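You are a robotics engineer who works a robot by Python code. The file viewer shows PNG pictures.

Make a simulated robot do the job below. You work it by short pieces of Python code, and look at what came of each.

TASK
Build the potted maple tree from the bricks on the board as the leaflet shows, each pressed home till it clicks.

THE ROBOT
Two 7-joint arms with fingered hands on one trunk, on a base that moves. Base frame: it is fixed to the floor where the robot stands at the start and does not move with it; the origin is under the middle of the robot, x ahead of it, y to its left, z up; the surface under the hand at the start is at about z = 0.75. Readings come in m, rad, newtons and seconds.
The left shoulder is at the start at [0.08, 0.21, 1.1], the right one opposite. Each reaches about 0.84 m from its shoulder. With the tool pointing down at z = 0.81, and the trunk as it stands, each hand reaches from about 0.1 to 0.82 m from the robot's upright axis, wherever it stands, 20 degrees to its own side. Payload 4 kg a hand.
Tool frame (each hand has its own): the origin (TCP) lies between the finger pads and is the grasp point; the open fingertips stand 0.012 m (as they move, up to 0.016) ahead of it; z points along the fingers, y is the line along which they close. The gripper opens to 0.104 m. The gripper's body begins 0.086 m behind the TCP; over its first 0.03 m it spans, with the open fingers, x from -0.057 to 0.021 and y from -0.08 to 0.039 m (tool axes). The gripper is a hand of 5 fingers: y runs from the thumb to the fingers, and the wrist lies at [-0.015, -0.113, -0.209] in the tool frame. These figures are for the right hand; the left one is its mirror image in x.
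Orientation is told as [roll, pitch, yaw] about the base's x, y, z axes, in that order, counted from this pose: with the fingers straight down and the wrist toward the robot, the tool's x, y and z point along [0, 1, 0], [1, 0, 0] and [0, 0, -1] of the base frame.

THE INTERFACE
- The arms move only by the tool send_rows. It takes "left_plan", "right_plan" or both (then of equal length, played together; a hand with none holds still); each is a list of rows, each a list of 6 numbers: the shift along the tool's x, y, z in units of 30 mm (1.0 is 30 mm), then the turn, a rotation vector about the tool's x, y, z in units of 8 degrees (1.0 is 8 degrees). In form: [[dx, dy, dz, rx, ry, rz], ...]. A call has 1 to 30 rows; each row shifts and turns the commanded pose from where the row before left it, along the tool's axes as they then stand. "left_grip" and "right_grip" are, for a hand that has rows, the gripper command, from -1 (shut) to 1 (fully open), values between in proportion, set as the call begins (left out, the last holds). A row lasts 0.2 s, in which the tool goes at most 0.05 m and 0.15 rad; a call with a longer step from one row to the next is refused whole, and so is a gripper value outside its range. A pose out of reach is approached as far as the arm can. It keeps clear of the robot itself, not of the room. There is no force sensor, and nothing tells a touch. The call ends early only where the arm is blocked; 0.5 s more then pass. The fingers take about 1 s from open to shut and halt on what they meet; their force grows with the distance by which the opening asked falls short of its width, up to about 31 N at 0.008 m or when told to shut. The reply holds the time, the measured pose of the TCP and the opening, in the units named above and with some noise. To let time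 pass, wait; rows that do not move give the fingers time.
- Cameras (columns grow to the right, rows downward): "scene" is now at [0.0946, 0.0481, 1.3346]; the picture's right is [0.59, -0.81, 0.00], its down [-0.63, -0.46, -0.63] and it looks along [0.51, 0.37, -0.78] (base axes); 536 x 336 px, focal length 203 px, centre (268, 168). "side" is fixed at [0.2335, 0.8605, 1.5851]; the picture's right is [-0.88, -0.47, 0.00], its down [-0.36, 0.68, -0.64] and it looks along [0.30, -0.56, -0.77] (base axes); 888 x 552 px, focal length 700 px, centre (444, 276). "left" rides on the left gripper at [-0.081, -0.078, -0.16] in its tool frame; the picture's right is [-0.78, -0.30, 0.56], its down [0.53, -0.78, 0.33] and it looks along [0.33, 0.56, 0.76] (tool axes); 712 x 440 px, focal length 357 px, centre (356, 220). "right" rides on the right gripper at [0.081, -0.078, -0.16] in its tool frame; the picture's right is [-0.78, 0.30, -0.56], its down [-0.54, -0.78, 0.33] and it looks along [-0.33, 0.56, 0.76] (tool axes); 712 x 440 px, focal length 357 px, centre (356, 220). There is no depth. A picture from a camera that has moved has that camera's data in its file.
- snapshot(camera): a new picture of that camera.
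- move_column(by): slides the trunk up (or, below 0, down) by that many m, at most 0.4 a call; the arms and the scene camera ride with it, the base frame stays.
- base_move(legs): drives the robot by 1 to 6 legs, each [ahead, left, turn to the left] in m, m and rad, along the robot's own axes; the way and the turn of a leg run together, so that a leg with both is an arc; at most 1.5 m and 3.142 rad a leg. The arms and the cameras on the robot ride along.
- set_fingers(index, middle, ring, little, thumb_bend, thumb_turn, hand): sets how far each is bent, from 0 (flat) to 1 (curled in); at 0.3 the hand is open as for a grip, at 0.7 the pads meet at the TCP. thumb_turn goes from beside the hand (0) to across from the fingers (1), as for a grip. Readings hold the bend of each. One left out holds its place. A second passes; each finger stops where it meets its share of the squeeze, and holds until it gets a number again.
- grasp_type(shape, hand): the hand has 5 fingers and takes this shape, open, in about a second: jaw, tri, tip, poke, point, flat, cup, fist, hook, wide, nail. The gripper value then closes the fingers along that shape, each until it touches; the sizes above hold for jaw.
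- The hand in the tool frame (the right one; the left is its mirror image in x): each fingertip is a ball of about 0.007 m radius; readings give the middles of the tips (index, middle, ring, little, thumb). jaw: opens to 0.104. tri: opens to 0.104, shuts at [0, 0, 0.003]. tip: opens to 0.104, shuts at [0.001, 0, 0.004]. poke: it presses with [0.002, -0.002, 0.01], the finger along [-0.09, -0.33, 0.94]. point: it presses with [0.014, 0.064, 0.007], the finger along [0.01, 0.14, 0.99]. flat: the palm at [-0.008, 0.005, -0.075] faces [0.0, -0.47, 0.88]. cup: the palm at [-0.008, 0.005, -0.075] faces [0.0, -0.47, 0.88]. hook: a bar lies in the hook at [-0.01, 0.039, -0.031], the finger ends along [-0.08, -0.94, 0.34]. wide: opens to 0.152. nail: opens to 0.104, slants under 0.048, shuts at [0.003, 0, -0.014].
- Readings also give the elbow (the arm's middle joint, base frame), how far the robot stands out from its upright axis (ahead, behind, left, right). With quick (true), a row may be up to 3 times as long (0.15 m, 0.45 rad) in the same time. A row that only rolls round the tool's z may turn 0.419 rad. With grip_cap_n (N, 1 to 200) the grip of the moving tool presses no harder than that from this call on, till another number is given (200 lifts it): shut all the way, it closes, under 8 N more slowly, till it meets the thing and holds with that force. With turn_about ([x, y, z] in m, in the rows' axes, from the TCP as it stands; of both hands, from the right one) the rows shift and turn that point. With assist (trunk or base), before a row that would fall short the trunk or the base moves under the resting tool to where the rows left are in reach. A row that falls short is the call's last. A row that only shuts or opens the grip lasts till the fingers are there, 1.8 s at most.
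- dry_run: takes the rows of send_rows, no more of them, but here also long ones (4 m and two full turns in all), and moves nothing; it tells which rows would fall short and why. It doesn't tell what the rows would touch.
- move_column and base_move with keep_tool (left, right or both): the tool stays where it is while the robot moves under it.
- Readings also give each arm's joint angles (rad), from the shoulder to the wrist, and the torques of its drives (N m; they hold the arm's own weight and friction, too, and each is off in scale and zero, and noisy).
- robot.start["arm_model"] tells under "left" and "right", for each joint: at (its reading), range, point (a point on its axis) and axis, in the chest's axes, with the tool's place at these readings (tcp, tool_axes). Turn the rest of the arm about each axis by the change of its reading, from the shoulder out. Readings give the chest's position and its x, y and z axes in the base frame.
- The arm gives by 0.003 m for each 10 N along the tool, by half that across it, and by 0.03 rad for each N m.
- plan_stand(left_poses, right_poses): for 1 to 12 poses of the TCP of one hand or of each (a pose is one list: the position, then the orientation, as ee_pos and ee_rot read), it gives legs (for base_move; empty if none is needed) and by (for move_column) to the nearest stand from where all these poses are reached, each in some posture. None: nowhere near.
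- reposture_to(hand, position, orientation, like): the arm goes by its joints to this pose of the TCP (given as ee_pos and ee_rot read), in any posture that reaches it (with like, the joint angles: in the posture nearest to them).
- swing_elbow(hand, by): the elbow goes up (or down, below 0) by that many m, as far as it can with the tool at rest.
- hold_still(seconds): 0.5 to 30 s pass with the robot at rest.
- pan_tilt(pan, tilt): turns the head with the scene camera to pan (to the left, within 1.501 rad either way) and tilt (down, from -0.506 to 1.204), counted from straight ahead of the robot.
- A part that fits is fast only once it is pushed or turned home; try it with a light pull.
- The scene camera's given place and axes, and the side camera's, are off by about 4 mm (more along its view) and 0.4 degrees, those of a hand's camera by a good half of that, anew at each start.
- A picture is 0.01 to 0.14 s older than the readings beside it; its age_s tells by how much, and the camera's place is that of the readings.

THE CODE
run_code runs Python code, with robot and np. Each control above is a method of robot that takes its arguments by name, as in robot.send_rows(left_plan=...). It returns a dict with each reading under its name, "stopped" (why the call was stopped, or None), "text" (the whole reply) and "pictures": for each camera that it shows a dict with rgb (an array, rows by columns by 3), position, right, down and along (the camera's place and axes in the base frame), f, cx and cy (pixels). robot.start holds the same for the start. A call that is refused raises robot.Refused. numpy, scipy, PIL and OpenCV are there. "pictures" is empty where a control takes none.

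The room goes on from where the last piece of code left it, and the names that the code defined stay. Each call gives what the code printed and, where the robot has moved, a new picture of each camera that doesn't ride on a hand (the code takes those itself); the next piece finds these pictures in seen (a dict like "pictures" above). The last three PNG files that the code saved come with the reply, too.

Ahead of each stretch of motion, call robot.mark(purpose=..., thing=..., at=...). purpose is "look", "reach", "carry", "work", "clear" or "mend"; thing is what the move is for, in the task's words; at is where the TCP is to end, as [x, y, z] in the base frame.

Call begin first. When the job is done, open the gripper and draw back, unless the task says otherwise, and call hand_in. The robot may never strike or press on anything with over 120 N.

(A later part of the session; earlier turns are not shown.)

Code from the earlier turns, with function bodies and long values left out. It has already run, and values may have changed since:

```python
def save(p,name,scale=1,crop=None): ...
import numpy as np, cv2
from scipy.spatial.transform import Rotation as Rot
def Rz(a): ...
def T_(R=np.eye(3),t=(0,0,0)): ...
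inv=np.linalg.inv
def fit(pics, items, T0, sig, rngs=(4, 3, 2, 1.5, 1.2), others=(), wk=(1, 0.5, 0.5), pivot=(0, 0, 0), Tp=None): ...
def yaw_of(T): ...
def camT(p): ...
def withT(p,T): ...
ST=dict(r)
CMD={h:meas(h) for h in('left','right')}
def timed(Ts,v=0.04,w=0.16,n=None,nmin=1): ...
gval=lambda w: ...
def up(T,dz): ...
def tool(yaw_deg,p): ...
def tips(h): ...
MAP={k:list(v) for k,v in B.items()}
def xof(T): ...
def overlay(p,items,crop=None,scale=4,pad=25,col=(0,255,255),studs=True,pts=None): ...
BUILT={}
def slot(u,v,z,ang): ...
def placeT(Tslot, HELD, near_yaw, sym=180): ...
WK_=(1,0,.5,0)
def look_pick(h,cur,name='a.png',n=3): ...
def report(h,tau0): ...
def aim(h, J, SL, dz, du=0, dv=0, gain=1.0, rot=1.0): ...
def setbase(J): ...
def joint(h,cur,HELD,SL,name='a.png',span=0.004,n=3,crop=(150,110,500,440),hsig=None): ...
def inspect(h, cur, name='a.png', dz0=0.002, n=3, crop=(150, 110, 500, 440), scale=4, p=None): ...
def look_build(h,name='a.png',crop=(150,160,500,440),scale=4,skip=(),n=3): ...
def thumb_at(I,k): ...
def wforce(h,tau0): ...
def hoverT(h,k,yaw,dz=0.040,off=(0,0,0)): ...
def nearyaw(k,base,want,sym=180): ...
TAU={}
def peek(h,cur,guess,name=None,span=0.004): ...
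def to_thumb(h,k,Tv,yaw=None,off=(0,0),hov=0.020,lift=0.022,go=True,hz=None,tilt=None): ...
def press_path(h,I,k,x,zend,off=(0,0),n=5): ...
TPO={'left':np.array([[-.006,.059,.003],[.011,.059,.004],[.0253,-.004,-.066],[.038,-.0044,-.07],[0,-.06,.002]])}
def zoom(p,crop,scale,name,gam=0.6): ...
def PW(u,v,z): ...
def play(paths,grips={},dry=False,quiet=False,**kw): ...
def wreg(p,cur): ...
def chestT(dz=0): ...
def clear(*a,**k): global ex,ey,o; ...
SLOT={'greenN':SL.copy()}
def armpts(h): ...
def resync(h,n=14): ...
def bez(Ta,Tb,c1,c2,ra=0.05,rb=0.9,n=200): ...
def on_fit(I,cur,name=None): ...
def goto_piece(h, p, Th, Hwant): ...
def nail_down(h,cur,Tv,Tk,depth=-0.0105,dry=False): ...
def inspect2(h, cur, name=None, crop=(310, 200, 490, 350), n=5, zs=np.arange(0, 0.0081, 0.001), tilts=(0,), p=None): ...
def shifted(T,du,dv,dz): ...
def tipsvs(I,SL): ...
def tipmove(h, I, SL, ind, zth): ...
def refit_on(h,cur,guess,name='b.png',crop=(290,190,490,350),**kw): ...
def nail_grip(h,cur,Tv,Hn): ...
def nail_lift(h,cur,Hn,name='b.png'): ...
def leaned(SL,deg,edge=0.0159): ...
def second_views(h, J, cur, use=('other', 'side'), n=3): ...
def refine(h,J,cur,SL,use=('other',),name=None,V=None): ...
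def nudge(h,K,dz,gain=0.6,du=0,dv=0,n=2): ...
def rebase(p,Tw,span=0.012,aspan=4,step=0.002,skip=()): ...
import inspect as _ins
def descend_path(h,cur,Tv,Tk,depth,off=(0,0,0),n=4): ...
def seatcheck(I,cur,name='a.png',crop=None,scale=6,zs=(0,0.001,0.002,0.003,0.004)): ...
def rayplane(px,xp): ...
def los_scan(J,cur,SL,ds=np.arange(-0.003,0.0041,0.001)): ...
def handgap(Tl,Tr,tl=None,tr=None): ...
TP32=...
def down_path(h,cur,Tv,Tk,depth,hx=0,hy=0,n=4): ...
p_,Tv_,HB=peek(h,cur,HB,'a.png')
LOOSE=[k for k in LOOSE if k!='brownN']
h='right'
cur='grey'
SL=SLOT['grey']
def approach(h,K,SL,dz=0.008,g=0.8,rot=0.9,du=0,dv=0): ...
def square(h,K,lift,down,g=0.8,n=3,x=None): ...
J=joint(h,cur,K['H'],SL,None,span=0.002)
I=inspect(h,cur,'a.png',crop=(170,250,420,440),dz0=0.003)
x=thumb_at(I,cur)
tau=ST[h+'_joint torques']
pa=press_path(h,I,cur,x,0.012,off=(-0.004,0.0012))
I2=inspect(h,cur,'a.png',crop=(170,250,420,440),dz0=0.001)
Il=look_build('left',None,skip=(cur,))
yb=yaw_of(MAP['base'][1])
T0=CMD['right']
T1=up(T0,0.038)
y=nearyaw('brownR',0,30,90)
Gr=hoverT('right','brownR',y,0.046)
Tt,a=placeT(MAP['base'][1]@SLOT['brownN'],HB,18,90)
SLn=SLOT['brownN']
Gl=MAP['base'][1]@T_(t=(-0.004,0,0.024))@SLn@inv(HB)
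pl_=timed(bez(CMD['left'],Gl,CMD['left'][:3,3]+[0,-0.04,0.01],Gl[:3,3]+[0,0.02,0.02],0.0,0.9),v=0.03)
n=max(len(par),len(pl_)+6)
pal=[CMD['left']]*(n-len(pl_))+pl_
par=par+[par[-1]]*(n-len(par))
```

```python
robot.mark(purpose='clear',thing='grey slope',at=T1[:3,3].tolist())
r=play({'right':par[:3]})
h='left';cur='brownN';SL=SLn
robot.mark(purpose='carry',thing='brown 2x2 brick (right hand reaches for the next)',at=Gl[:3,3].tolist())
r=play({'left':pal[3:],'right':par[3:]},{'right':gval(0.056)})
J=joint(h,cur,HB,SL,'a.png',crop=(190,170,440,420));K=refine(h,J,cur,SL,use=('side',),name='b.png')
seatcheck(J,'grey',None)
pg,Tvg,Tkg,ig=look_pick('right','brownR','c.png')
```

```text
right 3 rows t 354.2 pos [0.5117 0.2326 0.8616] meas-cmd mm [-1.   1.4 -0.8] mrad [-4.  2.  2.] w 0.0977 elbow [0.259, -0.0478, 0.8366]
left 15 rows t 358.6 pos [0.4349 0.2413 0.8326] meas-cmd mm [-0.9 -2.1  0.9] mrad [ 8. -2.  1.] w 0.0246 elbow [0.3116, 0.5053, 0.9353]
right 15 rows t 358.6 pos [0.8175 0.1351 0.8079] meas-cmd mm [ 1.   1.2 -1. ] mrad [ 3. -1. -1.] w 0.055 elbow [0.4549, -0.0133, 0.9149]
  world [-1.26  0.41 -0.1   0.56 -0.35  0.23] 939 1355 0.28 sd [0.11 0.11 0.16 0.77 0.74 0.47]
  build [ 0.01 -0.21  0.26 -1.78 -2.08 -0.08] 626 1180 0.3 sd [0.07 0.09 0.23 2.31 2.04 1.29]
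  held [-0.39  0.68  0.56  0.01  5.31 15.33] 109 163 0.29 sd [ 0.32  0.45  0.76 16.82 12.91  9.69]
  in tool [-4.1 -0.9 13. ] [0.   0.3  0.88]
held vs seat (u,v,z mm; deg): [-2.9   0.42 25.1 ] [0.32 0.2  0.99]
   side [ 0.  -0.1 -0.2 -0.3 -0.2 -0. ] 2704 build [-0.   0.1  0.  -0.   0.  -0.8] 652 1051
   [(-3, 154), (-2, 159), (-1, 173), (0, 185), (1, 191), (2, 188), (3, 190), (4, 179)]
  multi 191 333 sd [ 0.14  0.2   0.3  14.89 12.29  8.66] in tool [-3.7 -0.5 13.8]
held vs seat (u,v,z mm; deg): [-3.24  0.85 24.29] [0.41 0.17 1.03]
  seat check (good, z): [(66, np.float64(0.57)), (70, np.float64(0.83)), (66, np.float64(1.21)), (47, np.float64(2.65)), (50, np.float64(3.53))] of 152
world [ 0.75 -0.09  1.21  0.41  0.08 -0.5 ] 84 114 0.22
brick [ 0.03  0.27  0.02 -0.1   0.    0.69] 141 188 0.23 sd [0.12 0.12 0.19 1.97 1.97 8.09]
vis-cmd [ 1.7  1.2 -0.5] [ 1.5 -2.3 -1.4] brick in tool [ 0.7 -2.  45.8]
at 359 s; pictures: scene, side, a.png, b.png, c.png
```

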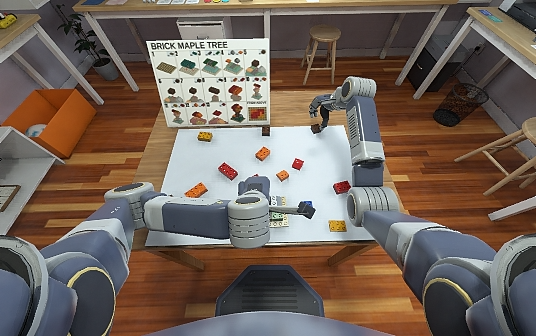

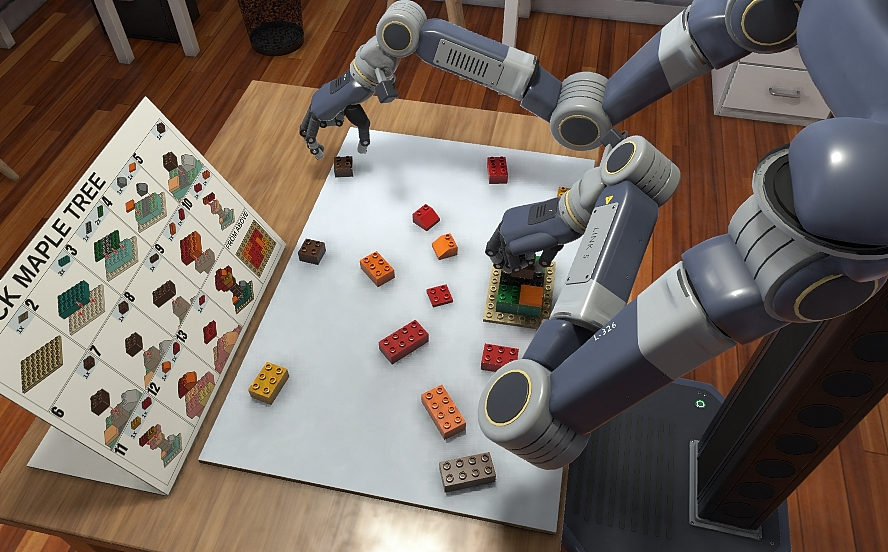

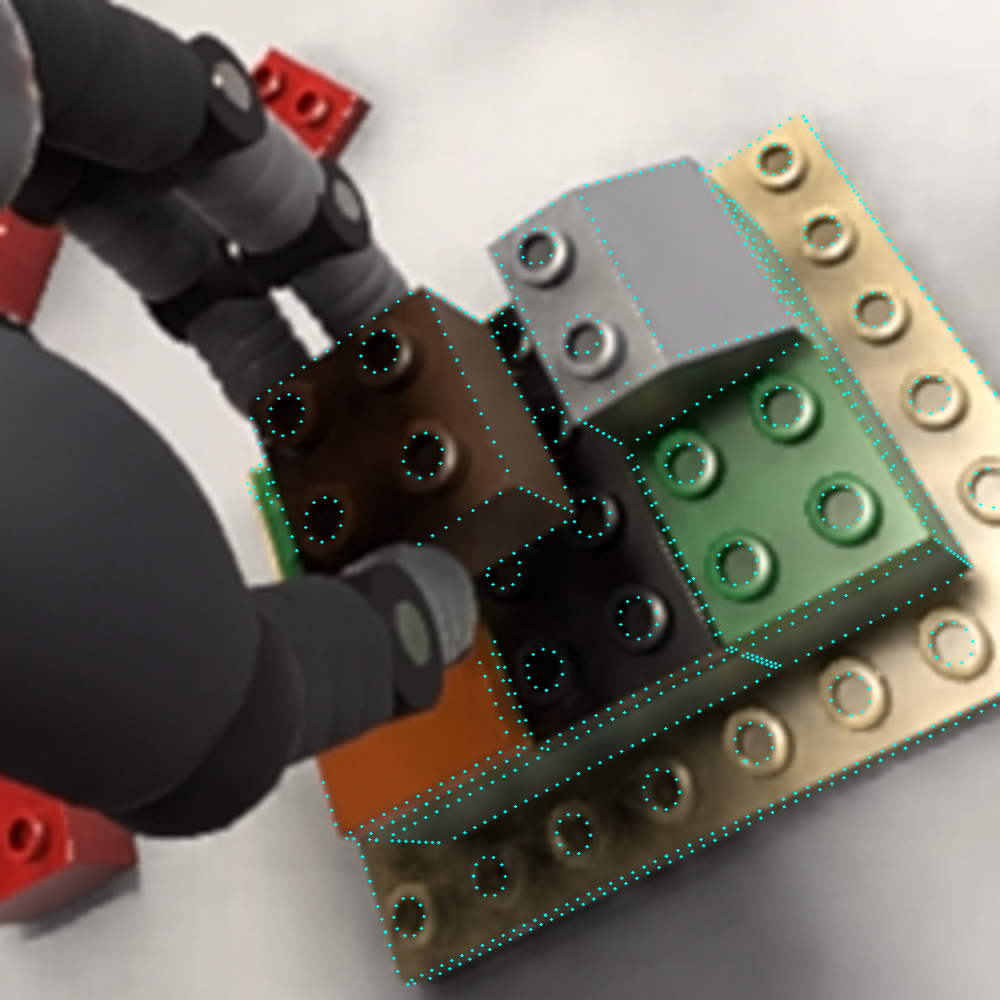

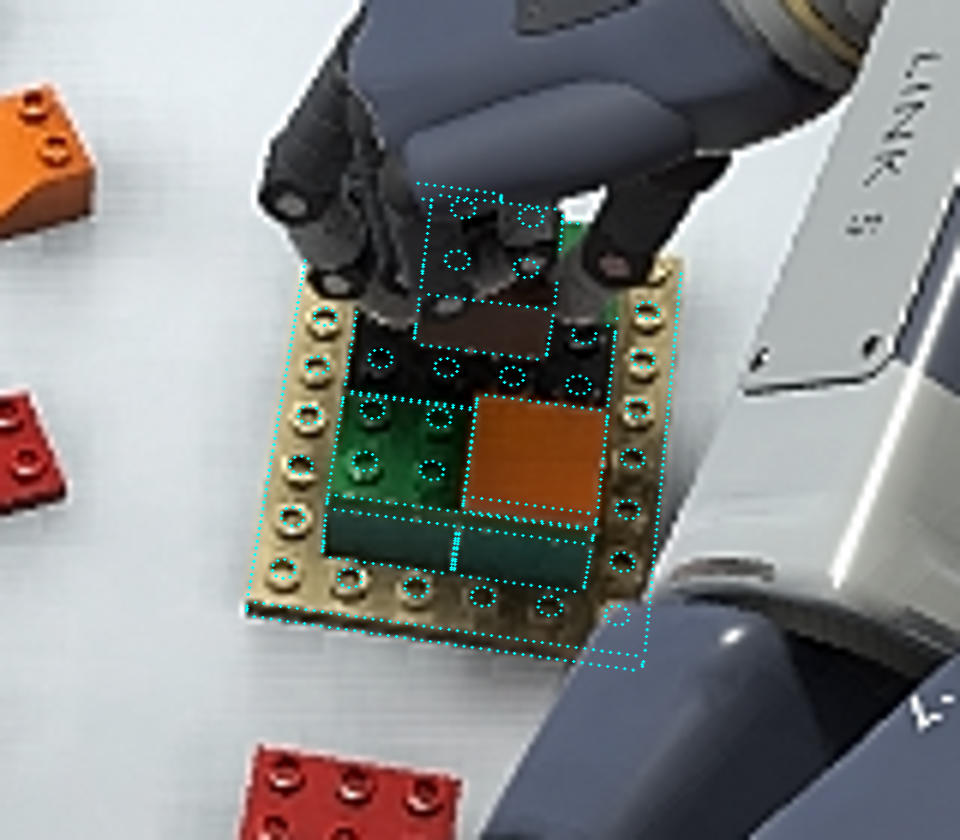

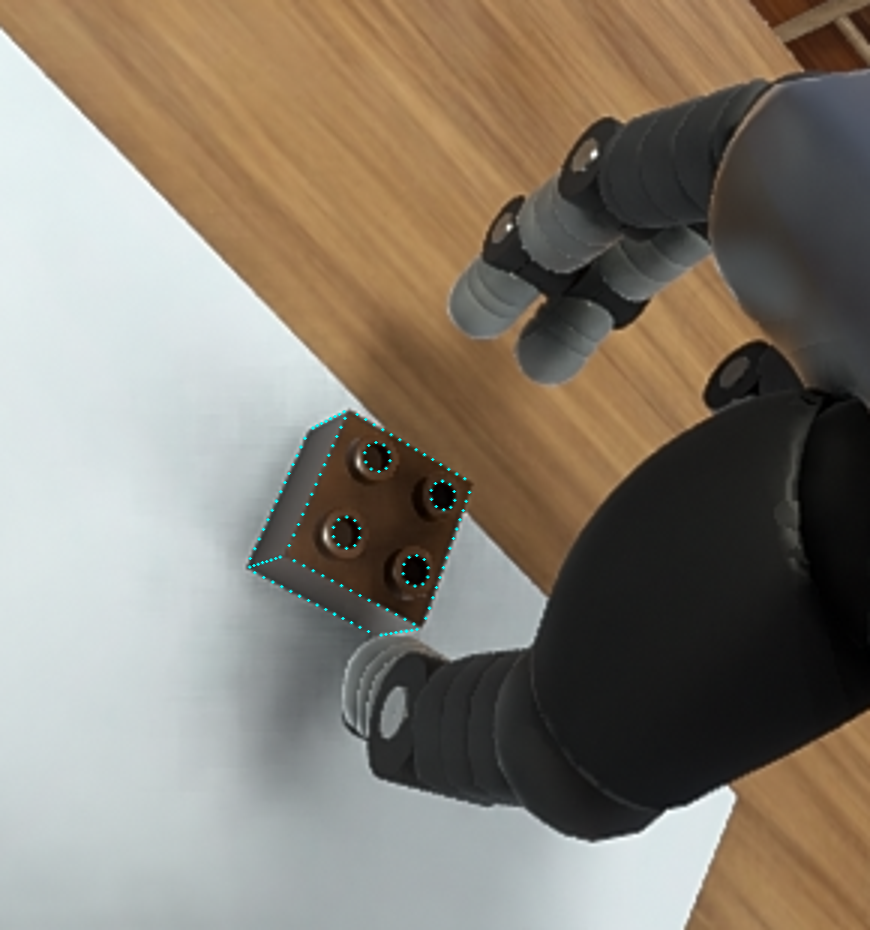

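```python
pal=approach(h,K,SL,dz=0.009,g=0.8,du=-0.0009);pal=[T_(pal[0][:3,:3],pal[0][:3,3]*0.5+0.5*up(CMD[h],pal[0][2,3]-CMD[h][2,3])[:3,3])]+pal[1:]+[pal[-1]]
par,HR=down_path('right','brownR',Tvg,Tkg,0.0135,hx=0.001,hy=-0.001)
r=play({'left':pal,'right':par});TAU['left']=ST['left_joint torques'];TAU['right']=ST['right_joint torques']
J=joint(h,cur,K['H'],SL,'a.png',span=0.002,crop=(190,170,440,420));K=refine(h,J,cur,SL,use=('side',))
```

```text
left 4 rows t 359.7 pos [0.4364 0.2415 0.818 ] meas-cmd mm [0.6 0.1 1.6] mrad [-0. -1. -0.] w 0.0246 elbow [0.304, 0.5134, 0.9306]
right 4 rows t 359.7 pos [0.8169 0.1338 0.7746] meas-cmd mm [ 0.9  0.5 -2.1] mrad [ 4.  4. -1.] w 0.055 elbow [0.4493, -0.0126, 0.9099]
  world [ 0.07  0.03  0.32 -0.1  -0.37  0.78] 947 1351 0.28 sd [0.1  0.09 0.15 0.67 0.71 0.45]
  build [ 0.04 -0.17  0.26 -1.31 -1.71 -0.5 ] 619 1110 0.31 sd [0.06 0.08 0.22 2.32 1.96 1.27]
  held [  0.28   0.09   0.38   0.94  -4.69 -18.82] 103 158 0.29 sd [ 0.41  0.59  0.94 18.37 15.22 11.29]
  in tool [-3.4 -0.6 13.5] [ 0.05 -0.27 -1.08]
held vs seat (u,v,z mm; deg): [-2.39  1.02  9.15] [-0.26 -0.05 -1.05]
   side [-0.  -0.  -0.1 -0.4 -0.3 -0.1] 2749 build [ 0.   0.2 -0.  -0.   0.  -0.7] 622 992
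   [(-3, 160), (-2, 174), (-1, 178), (0, 179), (1, 176), (2, 173), (3, 166), (4, 145)]
  multi 179 331 sd [ 0.19  0.23  0.36 15.44 14.33  9.96] in tool [-3.4 -0.5 13.6]
held vs seat (u,v,z mm; deg): [-2.44  1.06  9.05] [-0.32 -0.   -1.08]
at 360 s; pictures: scene, side, a.png
```

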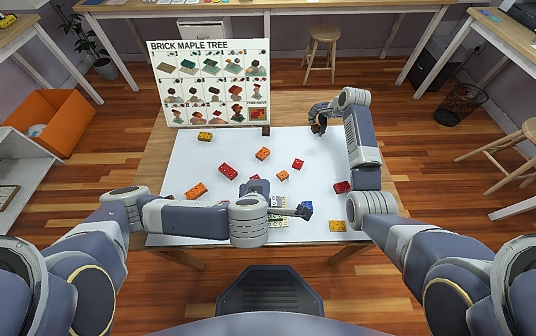

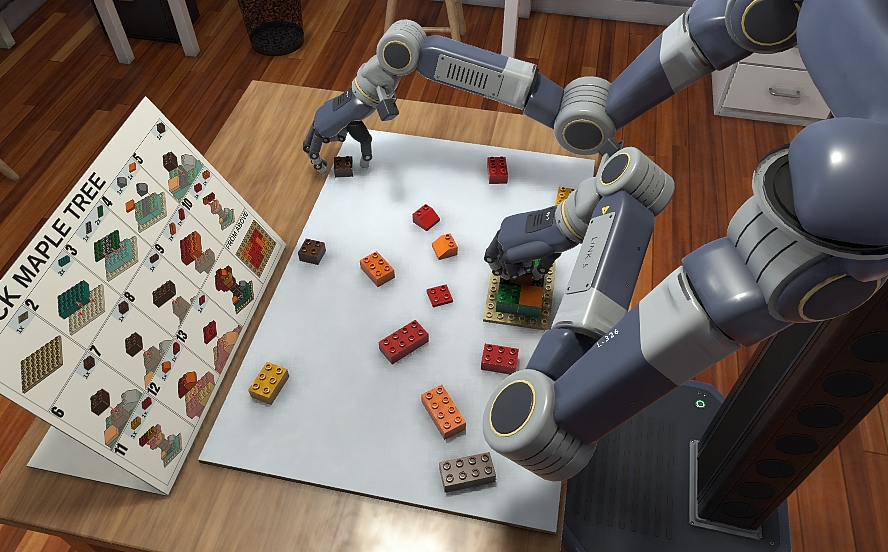

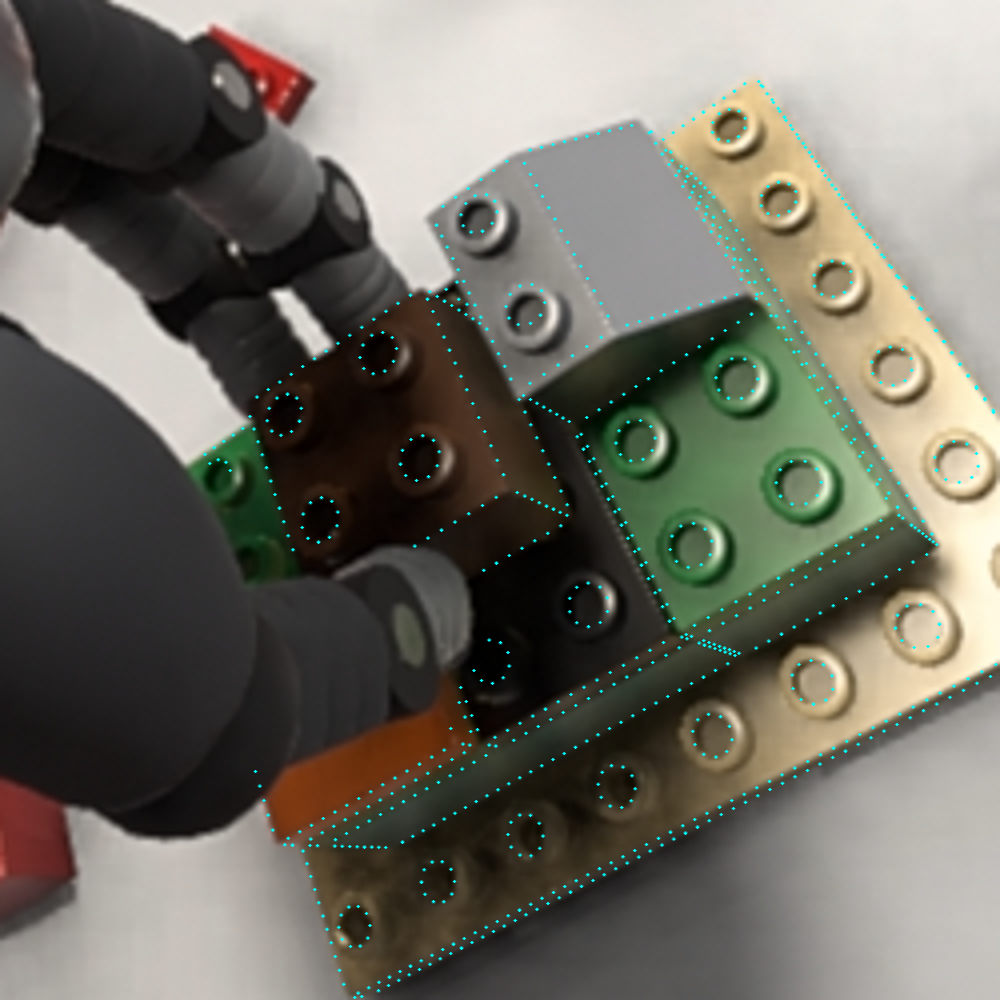

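```python
G=aim(h,K,SL,0.008,du=-0.0001,dv=0.0002,rot=0.7);pal=[up(G,0.001),G]
r=play({'left':pal,'right':[CMD['right']]*2},{'right':gval(0.027)});report('right',TAU['right'])
J=joint(h,cur,K['H'],SL,None,span=0.002);K=refine(h,J,cur,SL,use=('side',))
p_,Tv_,HR=peek('right','brownR',HR,None)
```

```text
left 2 rows t 360.6 pos [0.4359 0.2397 0.8168] meas-cmd mm [0.3 0.8 1.4] mrad [ 2. -4.  2.] w 0.0246 elbow [0.3044, 0.509, 0.9305]
right 2 rows t 360.6 pos [0.817  0.1337 0.775 ] meas-cmd mm [ 1.   0.4 -1.7] mrad [-1.  5. -5.] w 0.0321 elbow [0.4493, -0.0126, 0.9099]
 w 0.0321 tips [[8.7, 22.1, 4.3], [-8.2, 21.2, 4.2], [-0.3, -21.7, 2.2]] F tool [-0.2  0.5  0. ]
  world [-0.82 -0.59 -0.18 -0.58 -0.68  0.48] 941 1346 0.27 sd [0.11 0.09 0.18 0.65 0.79 0.46]
  build [ 0.41 -0.13  0.28 -1.75 -0.69 -2.35] 629 1081 0.33 sd [0.07 0.09 0.23 2.34 2.   1.26]
  held [-0.22  0.29  0.58 -6.02 -0.4  -5.49] 108 159 0.28 sd [ 0.39  0.51  0.88 17.61 14.36 10.73]
  in tool [-3.6 -0.7 13. ] [-0.34 -0.02 -0.31]
held vs seat (u,v,z mm; deg): [-0.4  -0.86  8.49] [ 0.45 -0.01 -0.41]
   side [ 0.  -0.1 -0.3 -0.4 -0.9  0.1] 2643 build [ 0.   0.3 -0.   0.   0.  -0.5] 625 993
   [(-3, 158), (-2, 164), (-1, 169), (0, 180), (1, 183), (2, 186), (3, 175), (4, 147)]
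  multi 186 334 sd [ 0.21  0.23  0.37 16.04 14.62  9.69] in tool [-3.  -0.2 14.1]
held vs seat (u,v,z mm; deg): [-0.99 -0.31  7.4 ] [ 0.38  0.36 -0.22]
 in tool [ 1.   0.3 12.5] over board 0.5 tilt [-1.  -0.3] 116 163 tcp over board 13.0
at 361 s; pictures: scene, side
```

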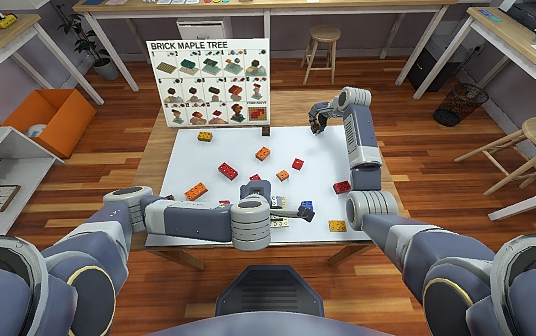

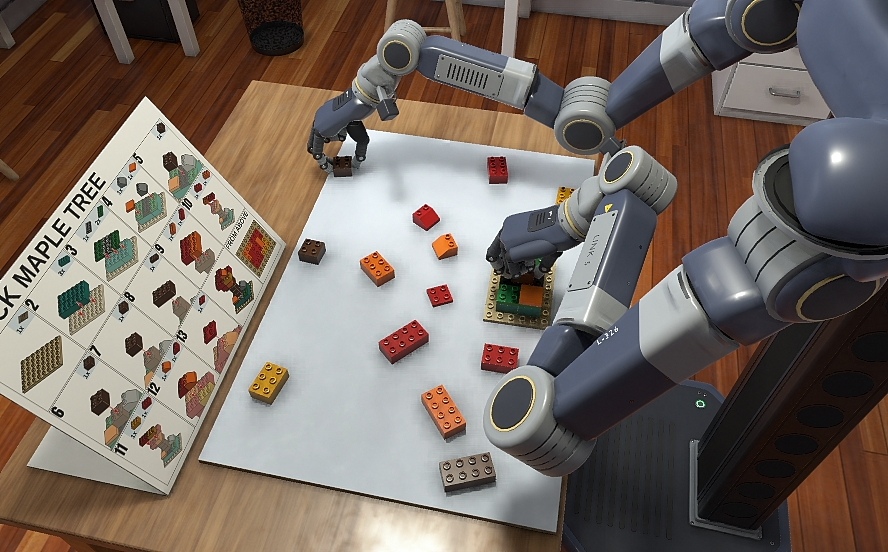

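```python
K['x'][:3]=(K['x'][:3]+J['x'][:3])/2
pal=nudge(h,K,0.0005,gain=1.0,du=0.0002,n=4);par=[up(CMD['right'],d) for d in (0.001,0.003,0.009,0.018)]
r=play({'left':pal,'right':par},{'right':gval(0.018)});print('F',np.round(wforce(h,TAU[h]),1));report('right',TAU['right'])
J=joint(h,cur,K['H'],SL,'a.png',span=0.002,crop=(190,170,440,420));K=refine(h,J,cur,SL,use=('side',))
p_,Tv_,HR=peek('right','brownR',HR,None)
```

```text
left 4 rows t 361.9 pos [0.436  0.2376 0.811 ] meas-cmd mm [-0.5 -0.6  3.1] mrad [ 1. -4.  6.] w 0.0246 elbow [0.3075, 0.5113, 0.9325]
right 4 rows t 361.9 pos [0.8157 0.134  0.7947] meas-cmd mm [-0.3  0.7  0. ] mrad [-1.  5. -5.] w 0.0247 elbow [0.4505, -0.0107, 0.9099]
F [-3.6 -1.2  8. ]
 w 0.0247 tips [[8.8, 21.3, 4.1], [-10.0, 19.9, 4.1], [0.0, -19.9, 2.0]] F tool [-0.2 -0.2 -0.4]
  world [-1.01  0.3  -1.03 -0.32 -0.25 -0.94] 934 1331 0.26 sd [0.11 0.08 0.18 0.69 0.79 0.46]
  build [ 0.71 -0.44  0.3  -1.44 -0.54 -2.75] 608 1075 0.33 sd [0.07 0.09 0.23 2.32 2.01 1.26]
  held [ 0.17  0.01  0.6  -2.21 -0.46 -4.07] 97 156 0.32 sd [ 0.54  0.7   1.12 21.76 17.97 11.55]
  in tool [-2.8 -0.2 13.5] [-0.13 -0.03 -0.23]
held vs seat (u,v,z mm; deg): [-0.61  0.52  3.46] [ 0.57  0.3  -0.34]
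   side [ 0.  -0.1 -0.2 -0.4 -0.5 -0. ] 2660 build [ 0.1  0.3 -0.  -0.   0.  -0.5] 595 969
   [(-3, 141), (-2, 153), (-1, 160), (0, 164), (1, 159), (2, 149), (3, 132), (4, 130)]
  multi 164 319 sd [ 0.23  0.27  0.41 18.33 15.65 10.27] in tool [-2.9 -0.4 13.4]
held vs seat (u,v,z mm; deg): [-0.52  0.33  3.55] [ 0.31  0.18 -0.22]
 in tool [ 1.2 -0.  12.5] over board 19.5 tilt [-0.   0.2] 110 156 tcp over board 32.0
at 362 s; pictures: scene, side, a.png
```

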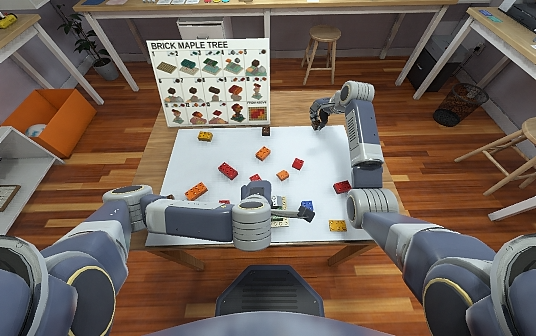

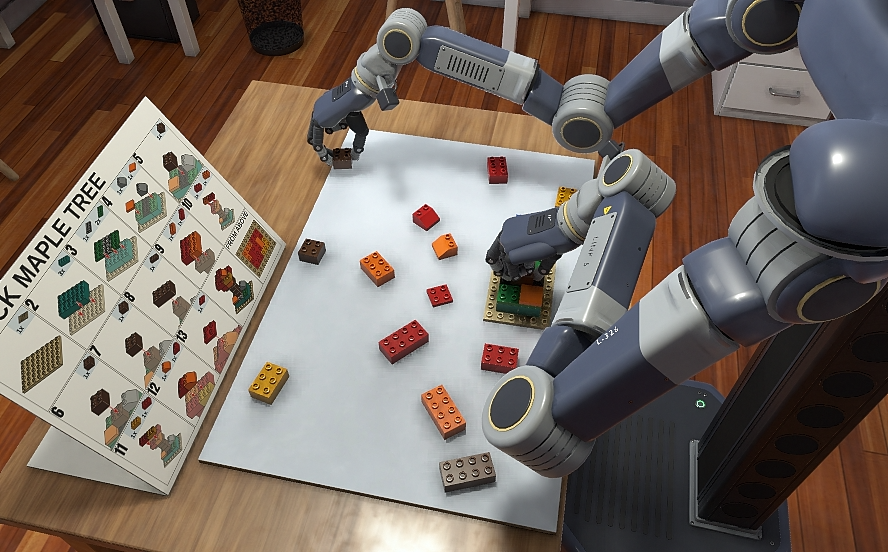

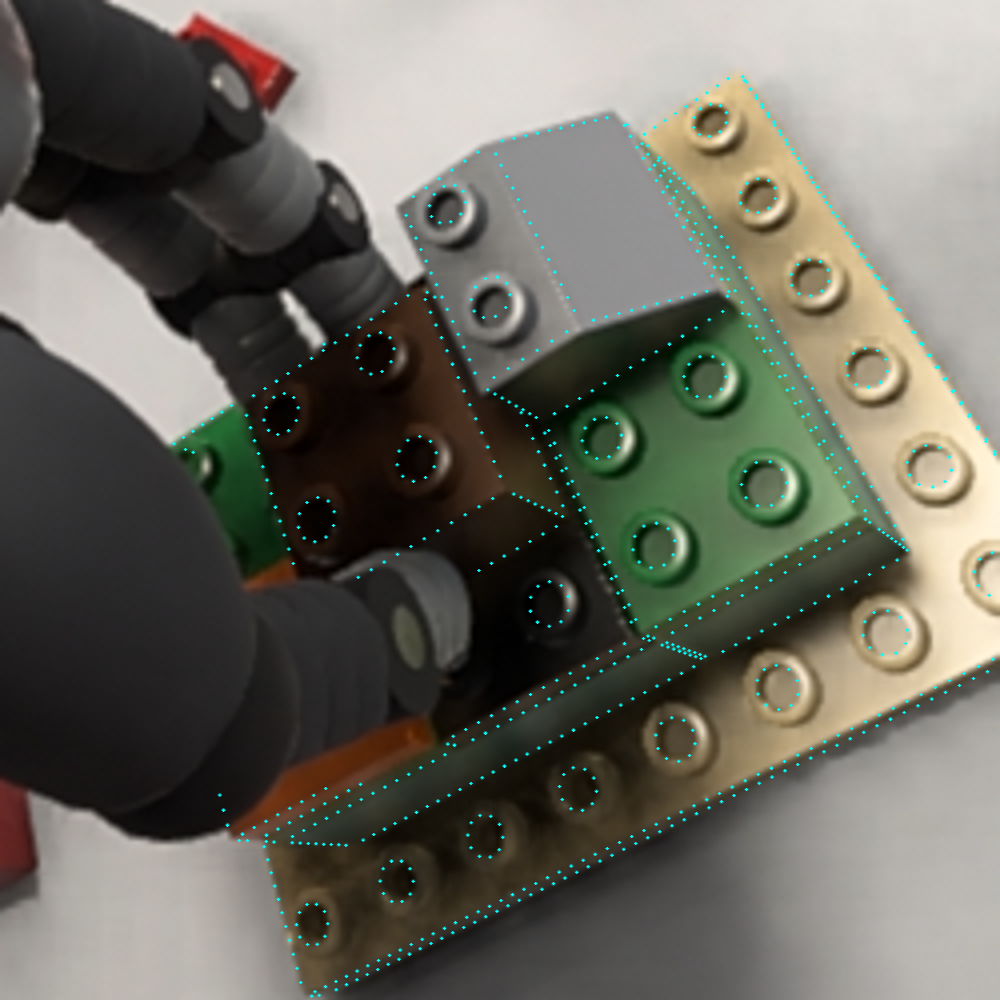

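```python
setbase(J);BUILT[cur]=SL.copy();LOOSE=[k for k in LOOSE if k!='brownR']
pal=to_thumb(h,cur,J['Tv'],yaw=yb+90,off=(0,0),hov=0.022,lift=0.026)
WAITR=tool(yb+90+50,PW(0.19,0.05,0.10));n=max(len(pal),10)
par=timed(bez(CMD['right'],WAITR,CMD['right'][:3,3]+[0,0,0.05],WAITR[:3,3]+[0.08,0.02,0],0.15,1.0),n=n);pal=pal+[pal[-1]]*(n-len(pal))
print(len(pal),clear(h,pal[3:],tp=TPO[h]),handgap(pal,par,tl=TPO['left']));play({'left':pal,'right':par},dry=True)
```

```text
10 [(9.7, 'brownN', 4.0), (16.3, 'grey', 4.0), (26.3, 'black', 0.0), (27.2, 'tile', 0.0)] (58, 9, [-85.0, -85.0, -168.0, 32.0], [85.0, -85.0, -168.0, 32.0])
10 rows every row is in reach
left fingertips at the last pose, as now bent (base frame): [[0.511, 0.251, 0.857], [0.505, 0.266, 0.858], [0.46, 0.268, 0.916], [0.454, 0.279, 0.921], [0.471, 0.247, 0.846]]
right fingertips at the last pose, as now bent (base frame): [[0.543, 0.092, 0.858], [0.56, 0.084, 0.858], [0.564, 0.055, 0.926], [0.575, 0.049, 0.932], [0.536, 0.051, 0.86]]
at 362 s; pictures: scene, side
```

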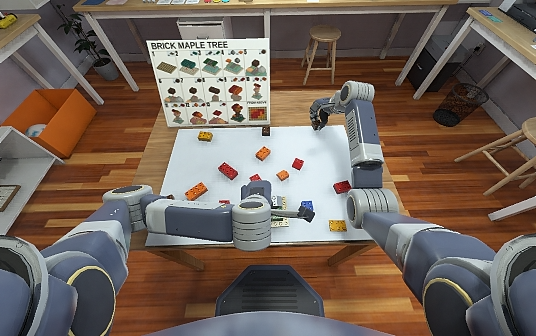

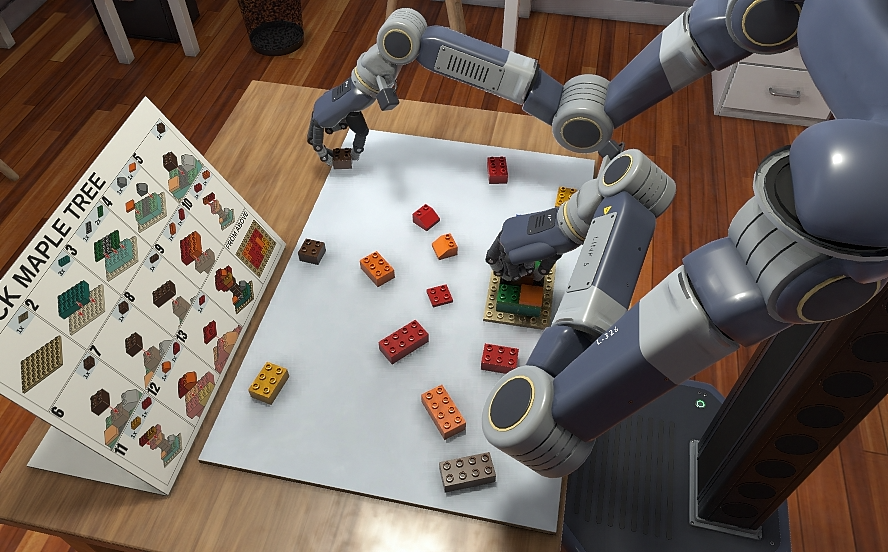

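```python
robot.mark(purpose='reach',thing='brown 2x2 brick (to press it)',at=pal[-1][:3,3].tolist())
r=play({'left':pal,'right':par},{'left':1.0})
I=inspect(h,cur,'a.png',crop=(170,250,420,440),dz0=0.003);x=thumb_at(I,cur)
Ir=look_build('right',None,skip=(cur,),n=4);seatcheck(Ir,cur,'b.png');seatcheck(Ir,'grey',None)
```

```text
left 10 rows t 364.3 pos [0.4893 0.2503 0.8544] meas-cmd mm [-0.5 -1.6  0. ] mrad [ 5. -1. -1.] w 0.0967 elbow [0.3382, 0.5026, 0.9582]
right 10 rows t 364.3 pos [0.5421 0.0695 0.8625] meas-cmd mm [-0.9  0.1 -0.2] mrad [-1.  3. -1.] w 0.0242 elbow [0.3158, -0.049, 0.8447]
  world [-0.5 -0.4 -1.7 -0.4  0.8 -0.5] 860 build [ 0.   0.2  0.1 -0.4 -1.4 -2.5] 260 511 | brick 51 85 sd [ 0.58 14.14 11.61]
held vs seat (u,v,z mm; deg): [-0.01 -0.01  4.26] [0.52 0.05 0.01]
  tcp vs seat [ 0.5 56.6 60. ] vis-cmd [ 0.9 -0.3  0.5]
  thumb vs seat [ 0.6  0.1 41.6]
  world [-0.5 -0.2 -0.6  1.3 -1.1 -2.1] 1087 build [ 0.2  0.1  0.2 -0.2 -1.5 -0.7] 770 1247
  seat check (good, z): [(61, np.float64(0.64)), (72, np.float64(1.25)), (78, np.float64(1.59)), (111, np.float64(3.99)), (108, np.float64(4.15))] of 175
  seat check (good, z): [(69, np.float64(0.97)), (74, np.float64(1.54)), (70, np.float64(1.84)), (68, np.float64(2.06)), (60, np.float64(2.61))] of 152
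at 371 s; pictures: scene, side, a.png, b.png
```

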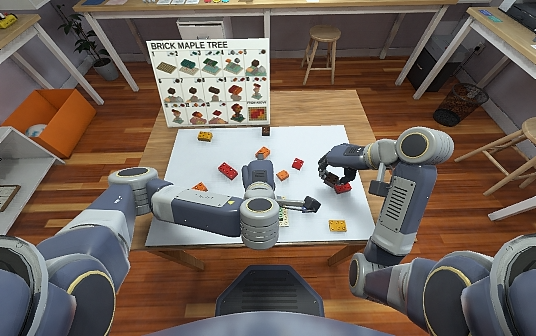

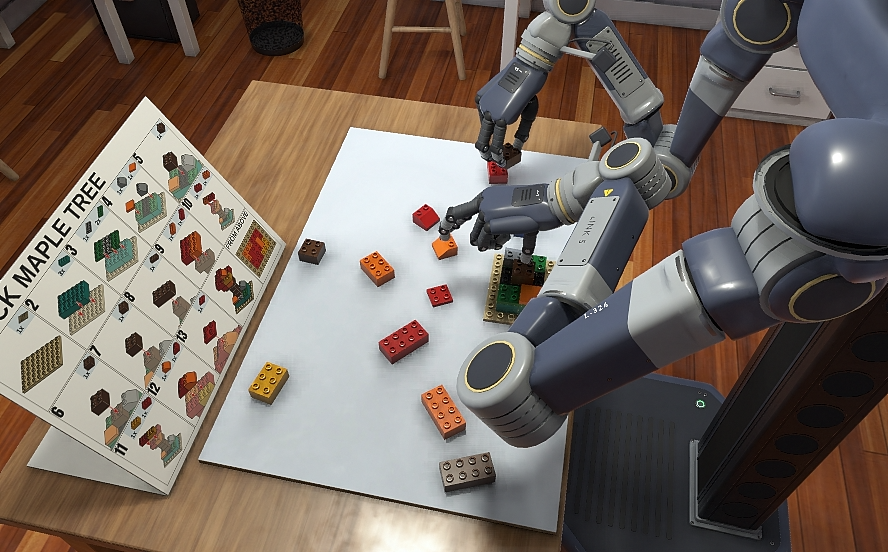

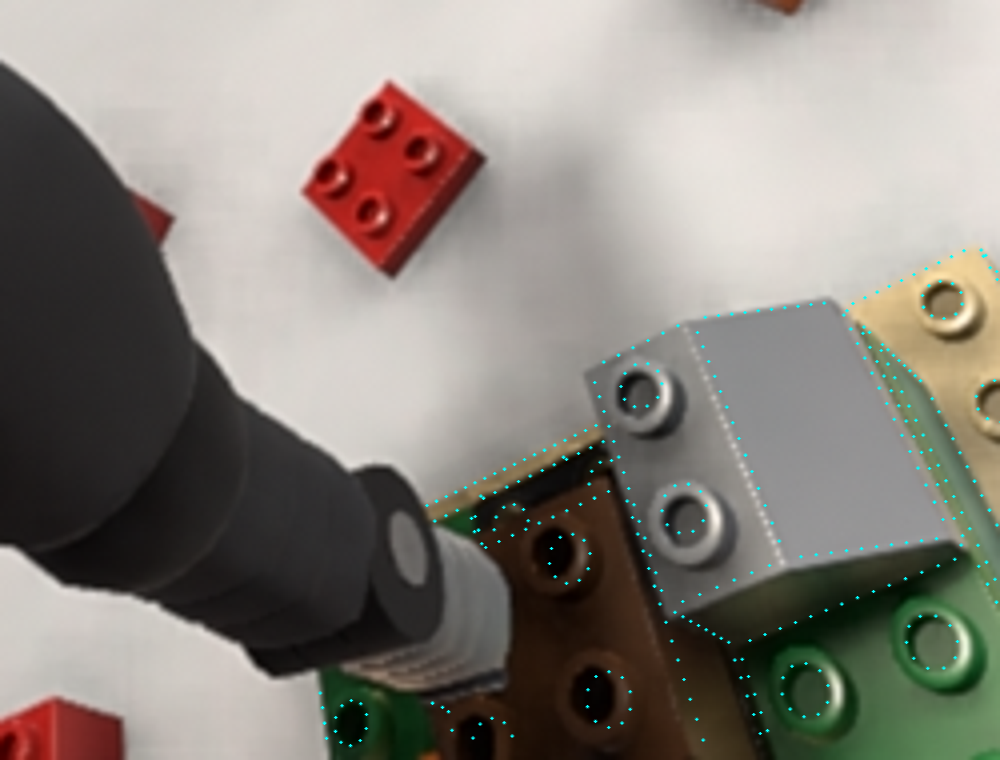

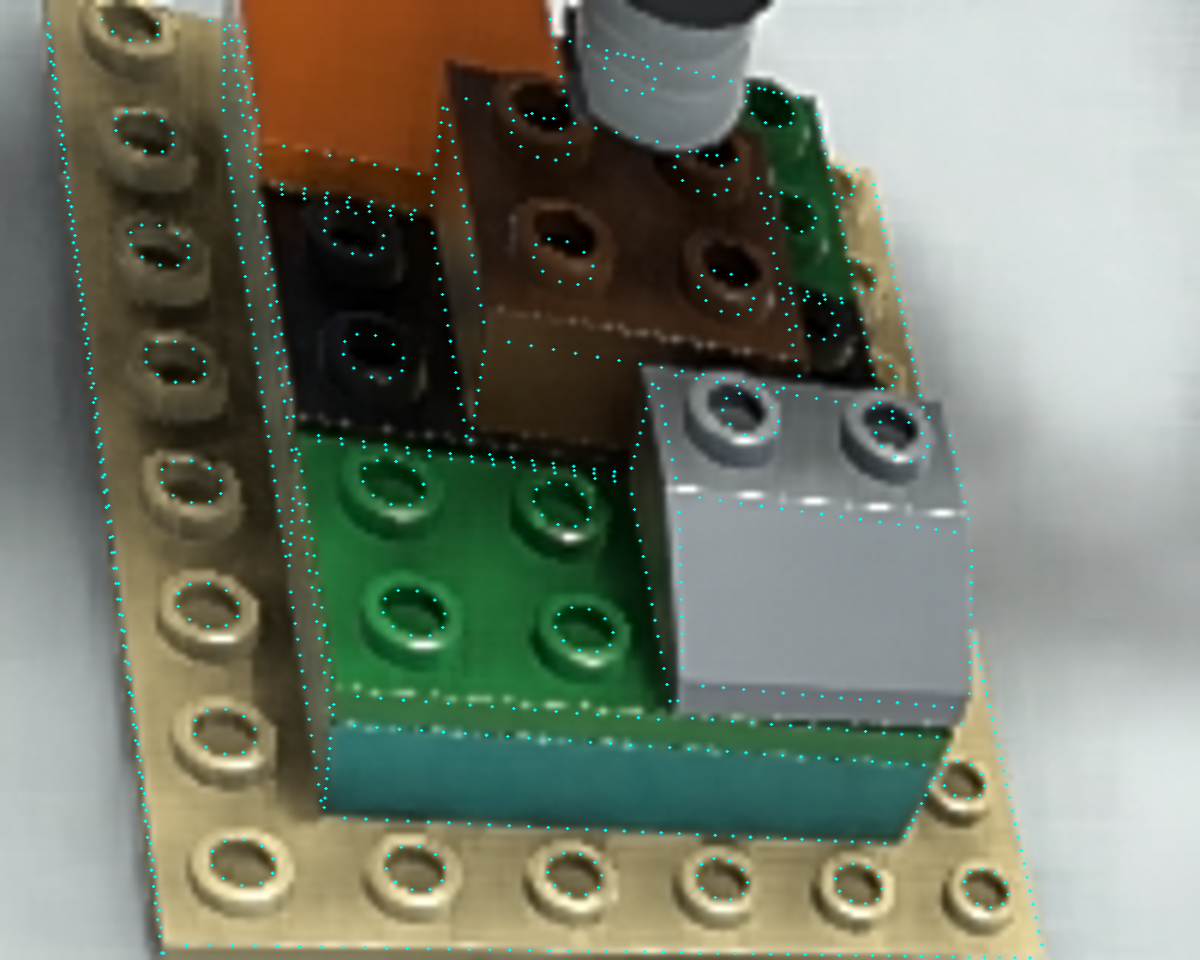

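```python
Ir=look_build('right',None,skip=(cur,'grey','black'),n=12);Il=look_build('left',None,skip=(cur,'grey','black'),n=12)
def multi_seat(Is,k,zs=(0,0.001,0.002),tilts=(-3,0,3),sig=(.0004,.0004,.002,.05,.05,.006),name=None):
    V=[]
    for I_ in Is:
        Tc=Is[0]['Tb']@inv(I_['Tb'])@camT(I_['p']);V.append(withT(I_['p'],Tc) if I_ is not Is[0] else I_['p'])
    Tb=Is[0]['Tb'];sh=MAP[k][0];oth=[(MAP['base'][0],Tb)]+[(MAP[j][0],Tb@(up(T,0.004) if j in LOOSEON else T)) for j,T in BUILT.items() if j!=k];res=[]
    for dz in zs:
      for tu in tilts:
        for tv in tilts:
            T=Tb@T_(t=BUILT[k][:3,3]+[0,0,dz])@T_(Rot.from_euler('xy',[tu,tv],degrees=True).as_matrix())@T_(BUILT[k][:3,:3])
            Th,i=fit(V,[(sh,np.eye(4))],T,sig,(1.5,1.2,1.2),others=oth,wk=WK_)
            x=xof(inv(Tb@T_(t=BUILT[k][:3,3]))@Th@T_(BUILT[k][:3,:3].T));res.append((int(i['good']),np.round(x[:3]*1000,2).tolist(),np.round(np.degrees(x[3:]),1).tolist(),Th))
    res.sort(key=lambda a:-a[0])
    for a in res[:3]:print('  ',k,a[:3],'of',i['n'])
    return res[0][3]
LOOSEON=['brownN']
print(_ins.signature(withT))
zoom(Ir['p'],(120,75,280,215),8,'a.png',0.55)
```

```text
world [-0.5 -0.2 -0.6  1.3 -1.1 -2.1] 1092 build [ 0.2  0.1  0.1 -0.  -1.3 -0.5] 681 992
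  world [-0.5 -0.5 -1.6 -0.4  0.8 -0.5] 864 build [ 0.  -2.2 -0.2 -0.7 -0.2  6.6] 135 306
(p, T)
at 389 s; pictures: a.png
```

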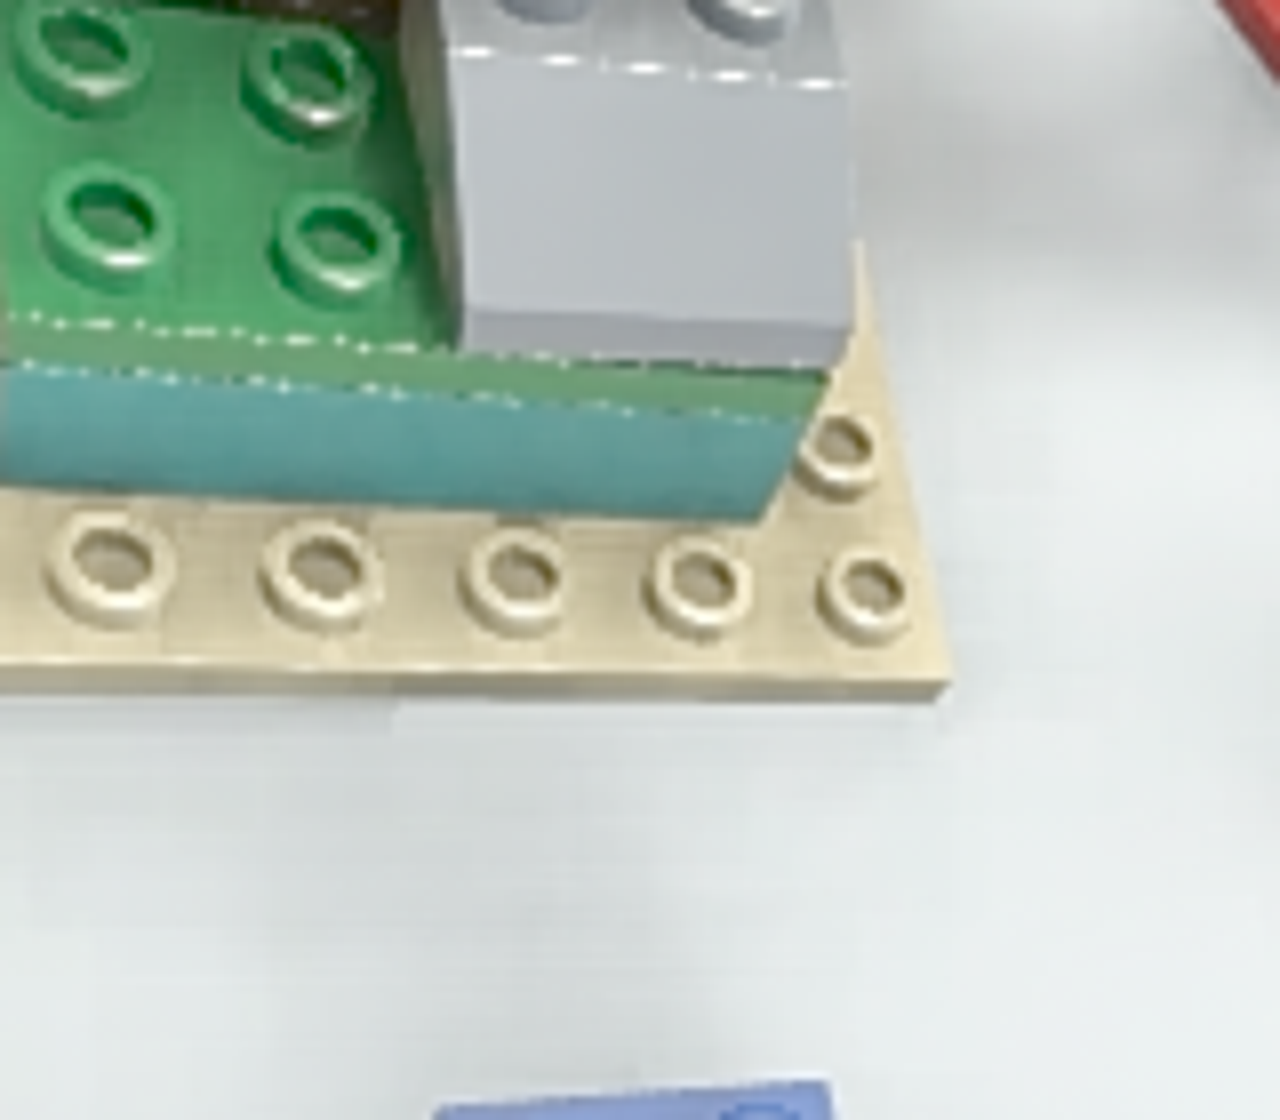

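```python
zoom(Ir['p'],(95,10,215,110),10,'a.png',0.5)
save(overlay(Ir['p'],[(MAP['black'][0],Ir['Tb']@BUILT['black']),(MAP['greenF'][0],Ir['Tb']@BUILT['greenF']),(MAP['tile'][0],Ir['Tb']@BUILT['tile'])],(95,10,215,110),10),'b.png')
for k in ('black','grey','greenF','tile'): multi_seat([Ir],k,zs=(0,0.001),tilts=(-2,0,2))
```

```text
black (63, [-0.03, -0.01, 1.23], [-0.4, -1.5, 0.0]) of 117
   black (63, [-0.05, 0.09, 1.19], [0.2, -2.1, -0.0]) of 117
   black (62, [-0.02, 0.03, 1.18], [-0.3, -1.9, -0.0]) of 117
   grey (115, [-0.02, -0.15, 1.69], [3.7, -0.0, 0.1]) of 152
   grey (115, [-0.01, -0.14, 1.75], [3.8, 0.1, 0.1]) of 152
   grey (115, [-0.01, -0.16, 1.94], [3.9, 0.7, -0.0]) of 152
   greenF (112, [-0.09, -0.05, 0.53], [-0.0, 0.6, 0.0]) of 174
   greenF (112, [-0.08, -0.01, 0.62], [0.3, 0.6, -0.0]) of 174
   greenF (112, [-0.07, 0.02, 0.71], [0.6, 0.7, -0.1]) of 174
   tile (30, [0.01, 0.05, 0.59], [-0.5, 1.8, -0.0]) of 38
   tile (30, [0.01, 0.16, 0.19], [2.0, -0.2, -0.0]) of 38
   tile (30, [0.02, 0.11, 1.01], [1.0, 2.2, -0.0]) of 38
at 389 s; pictures: a.png, b.png
```

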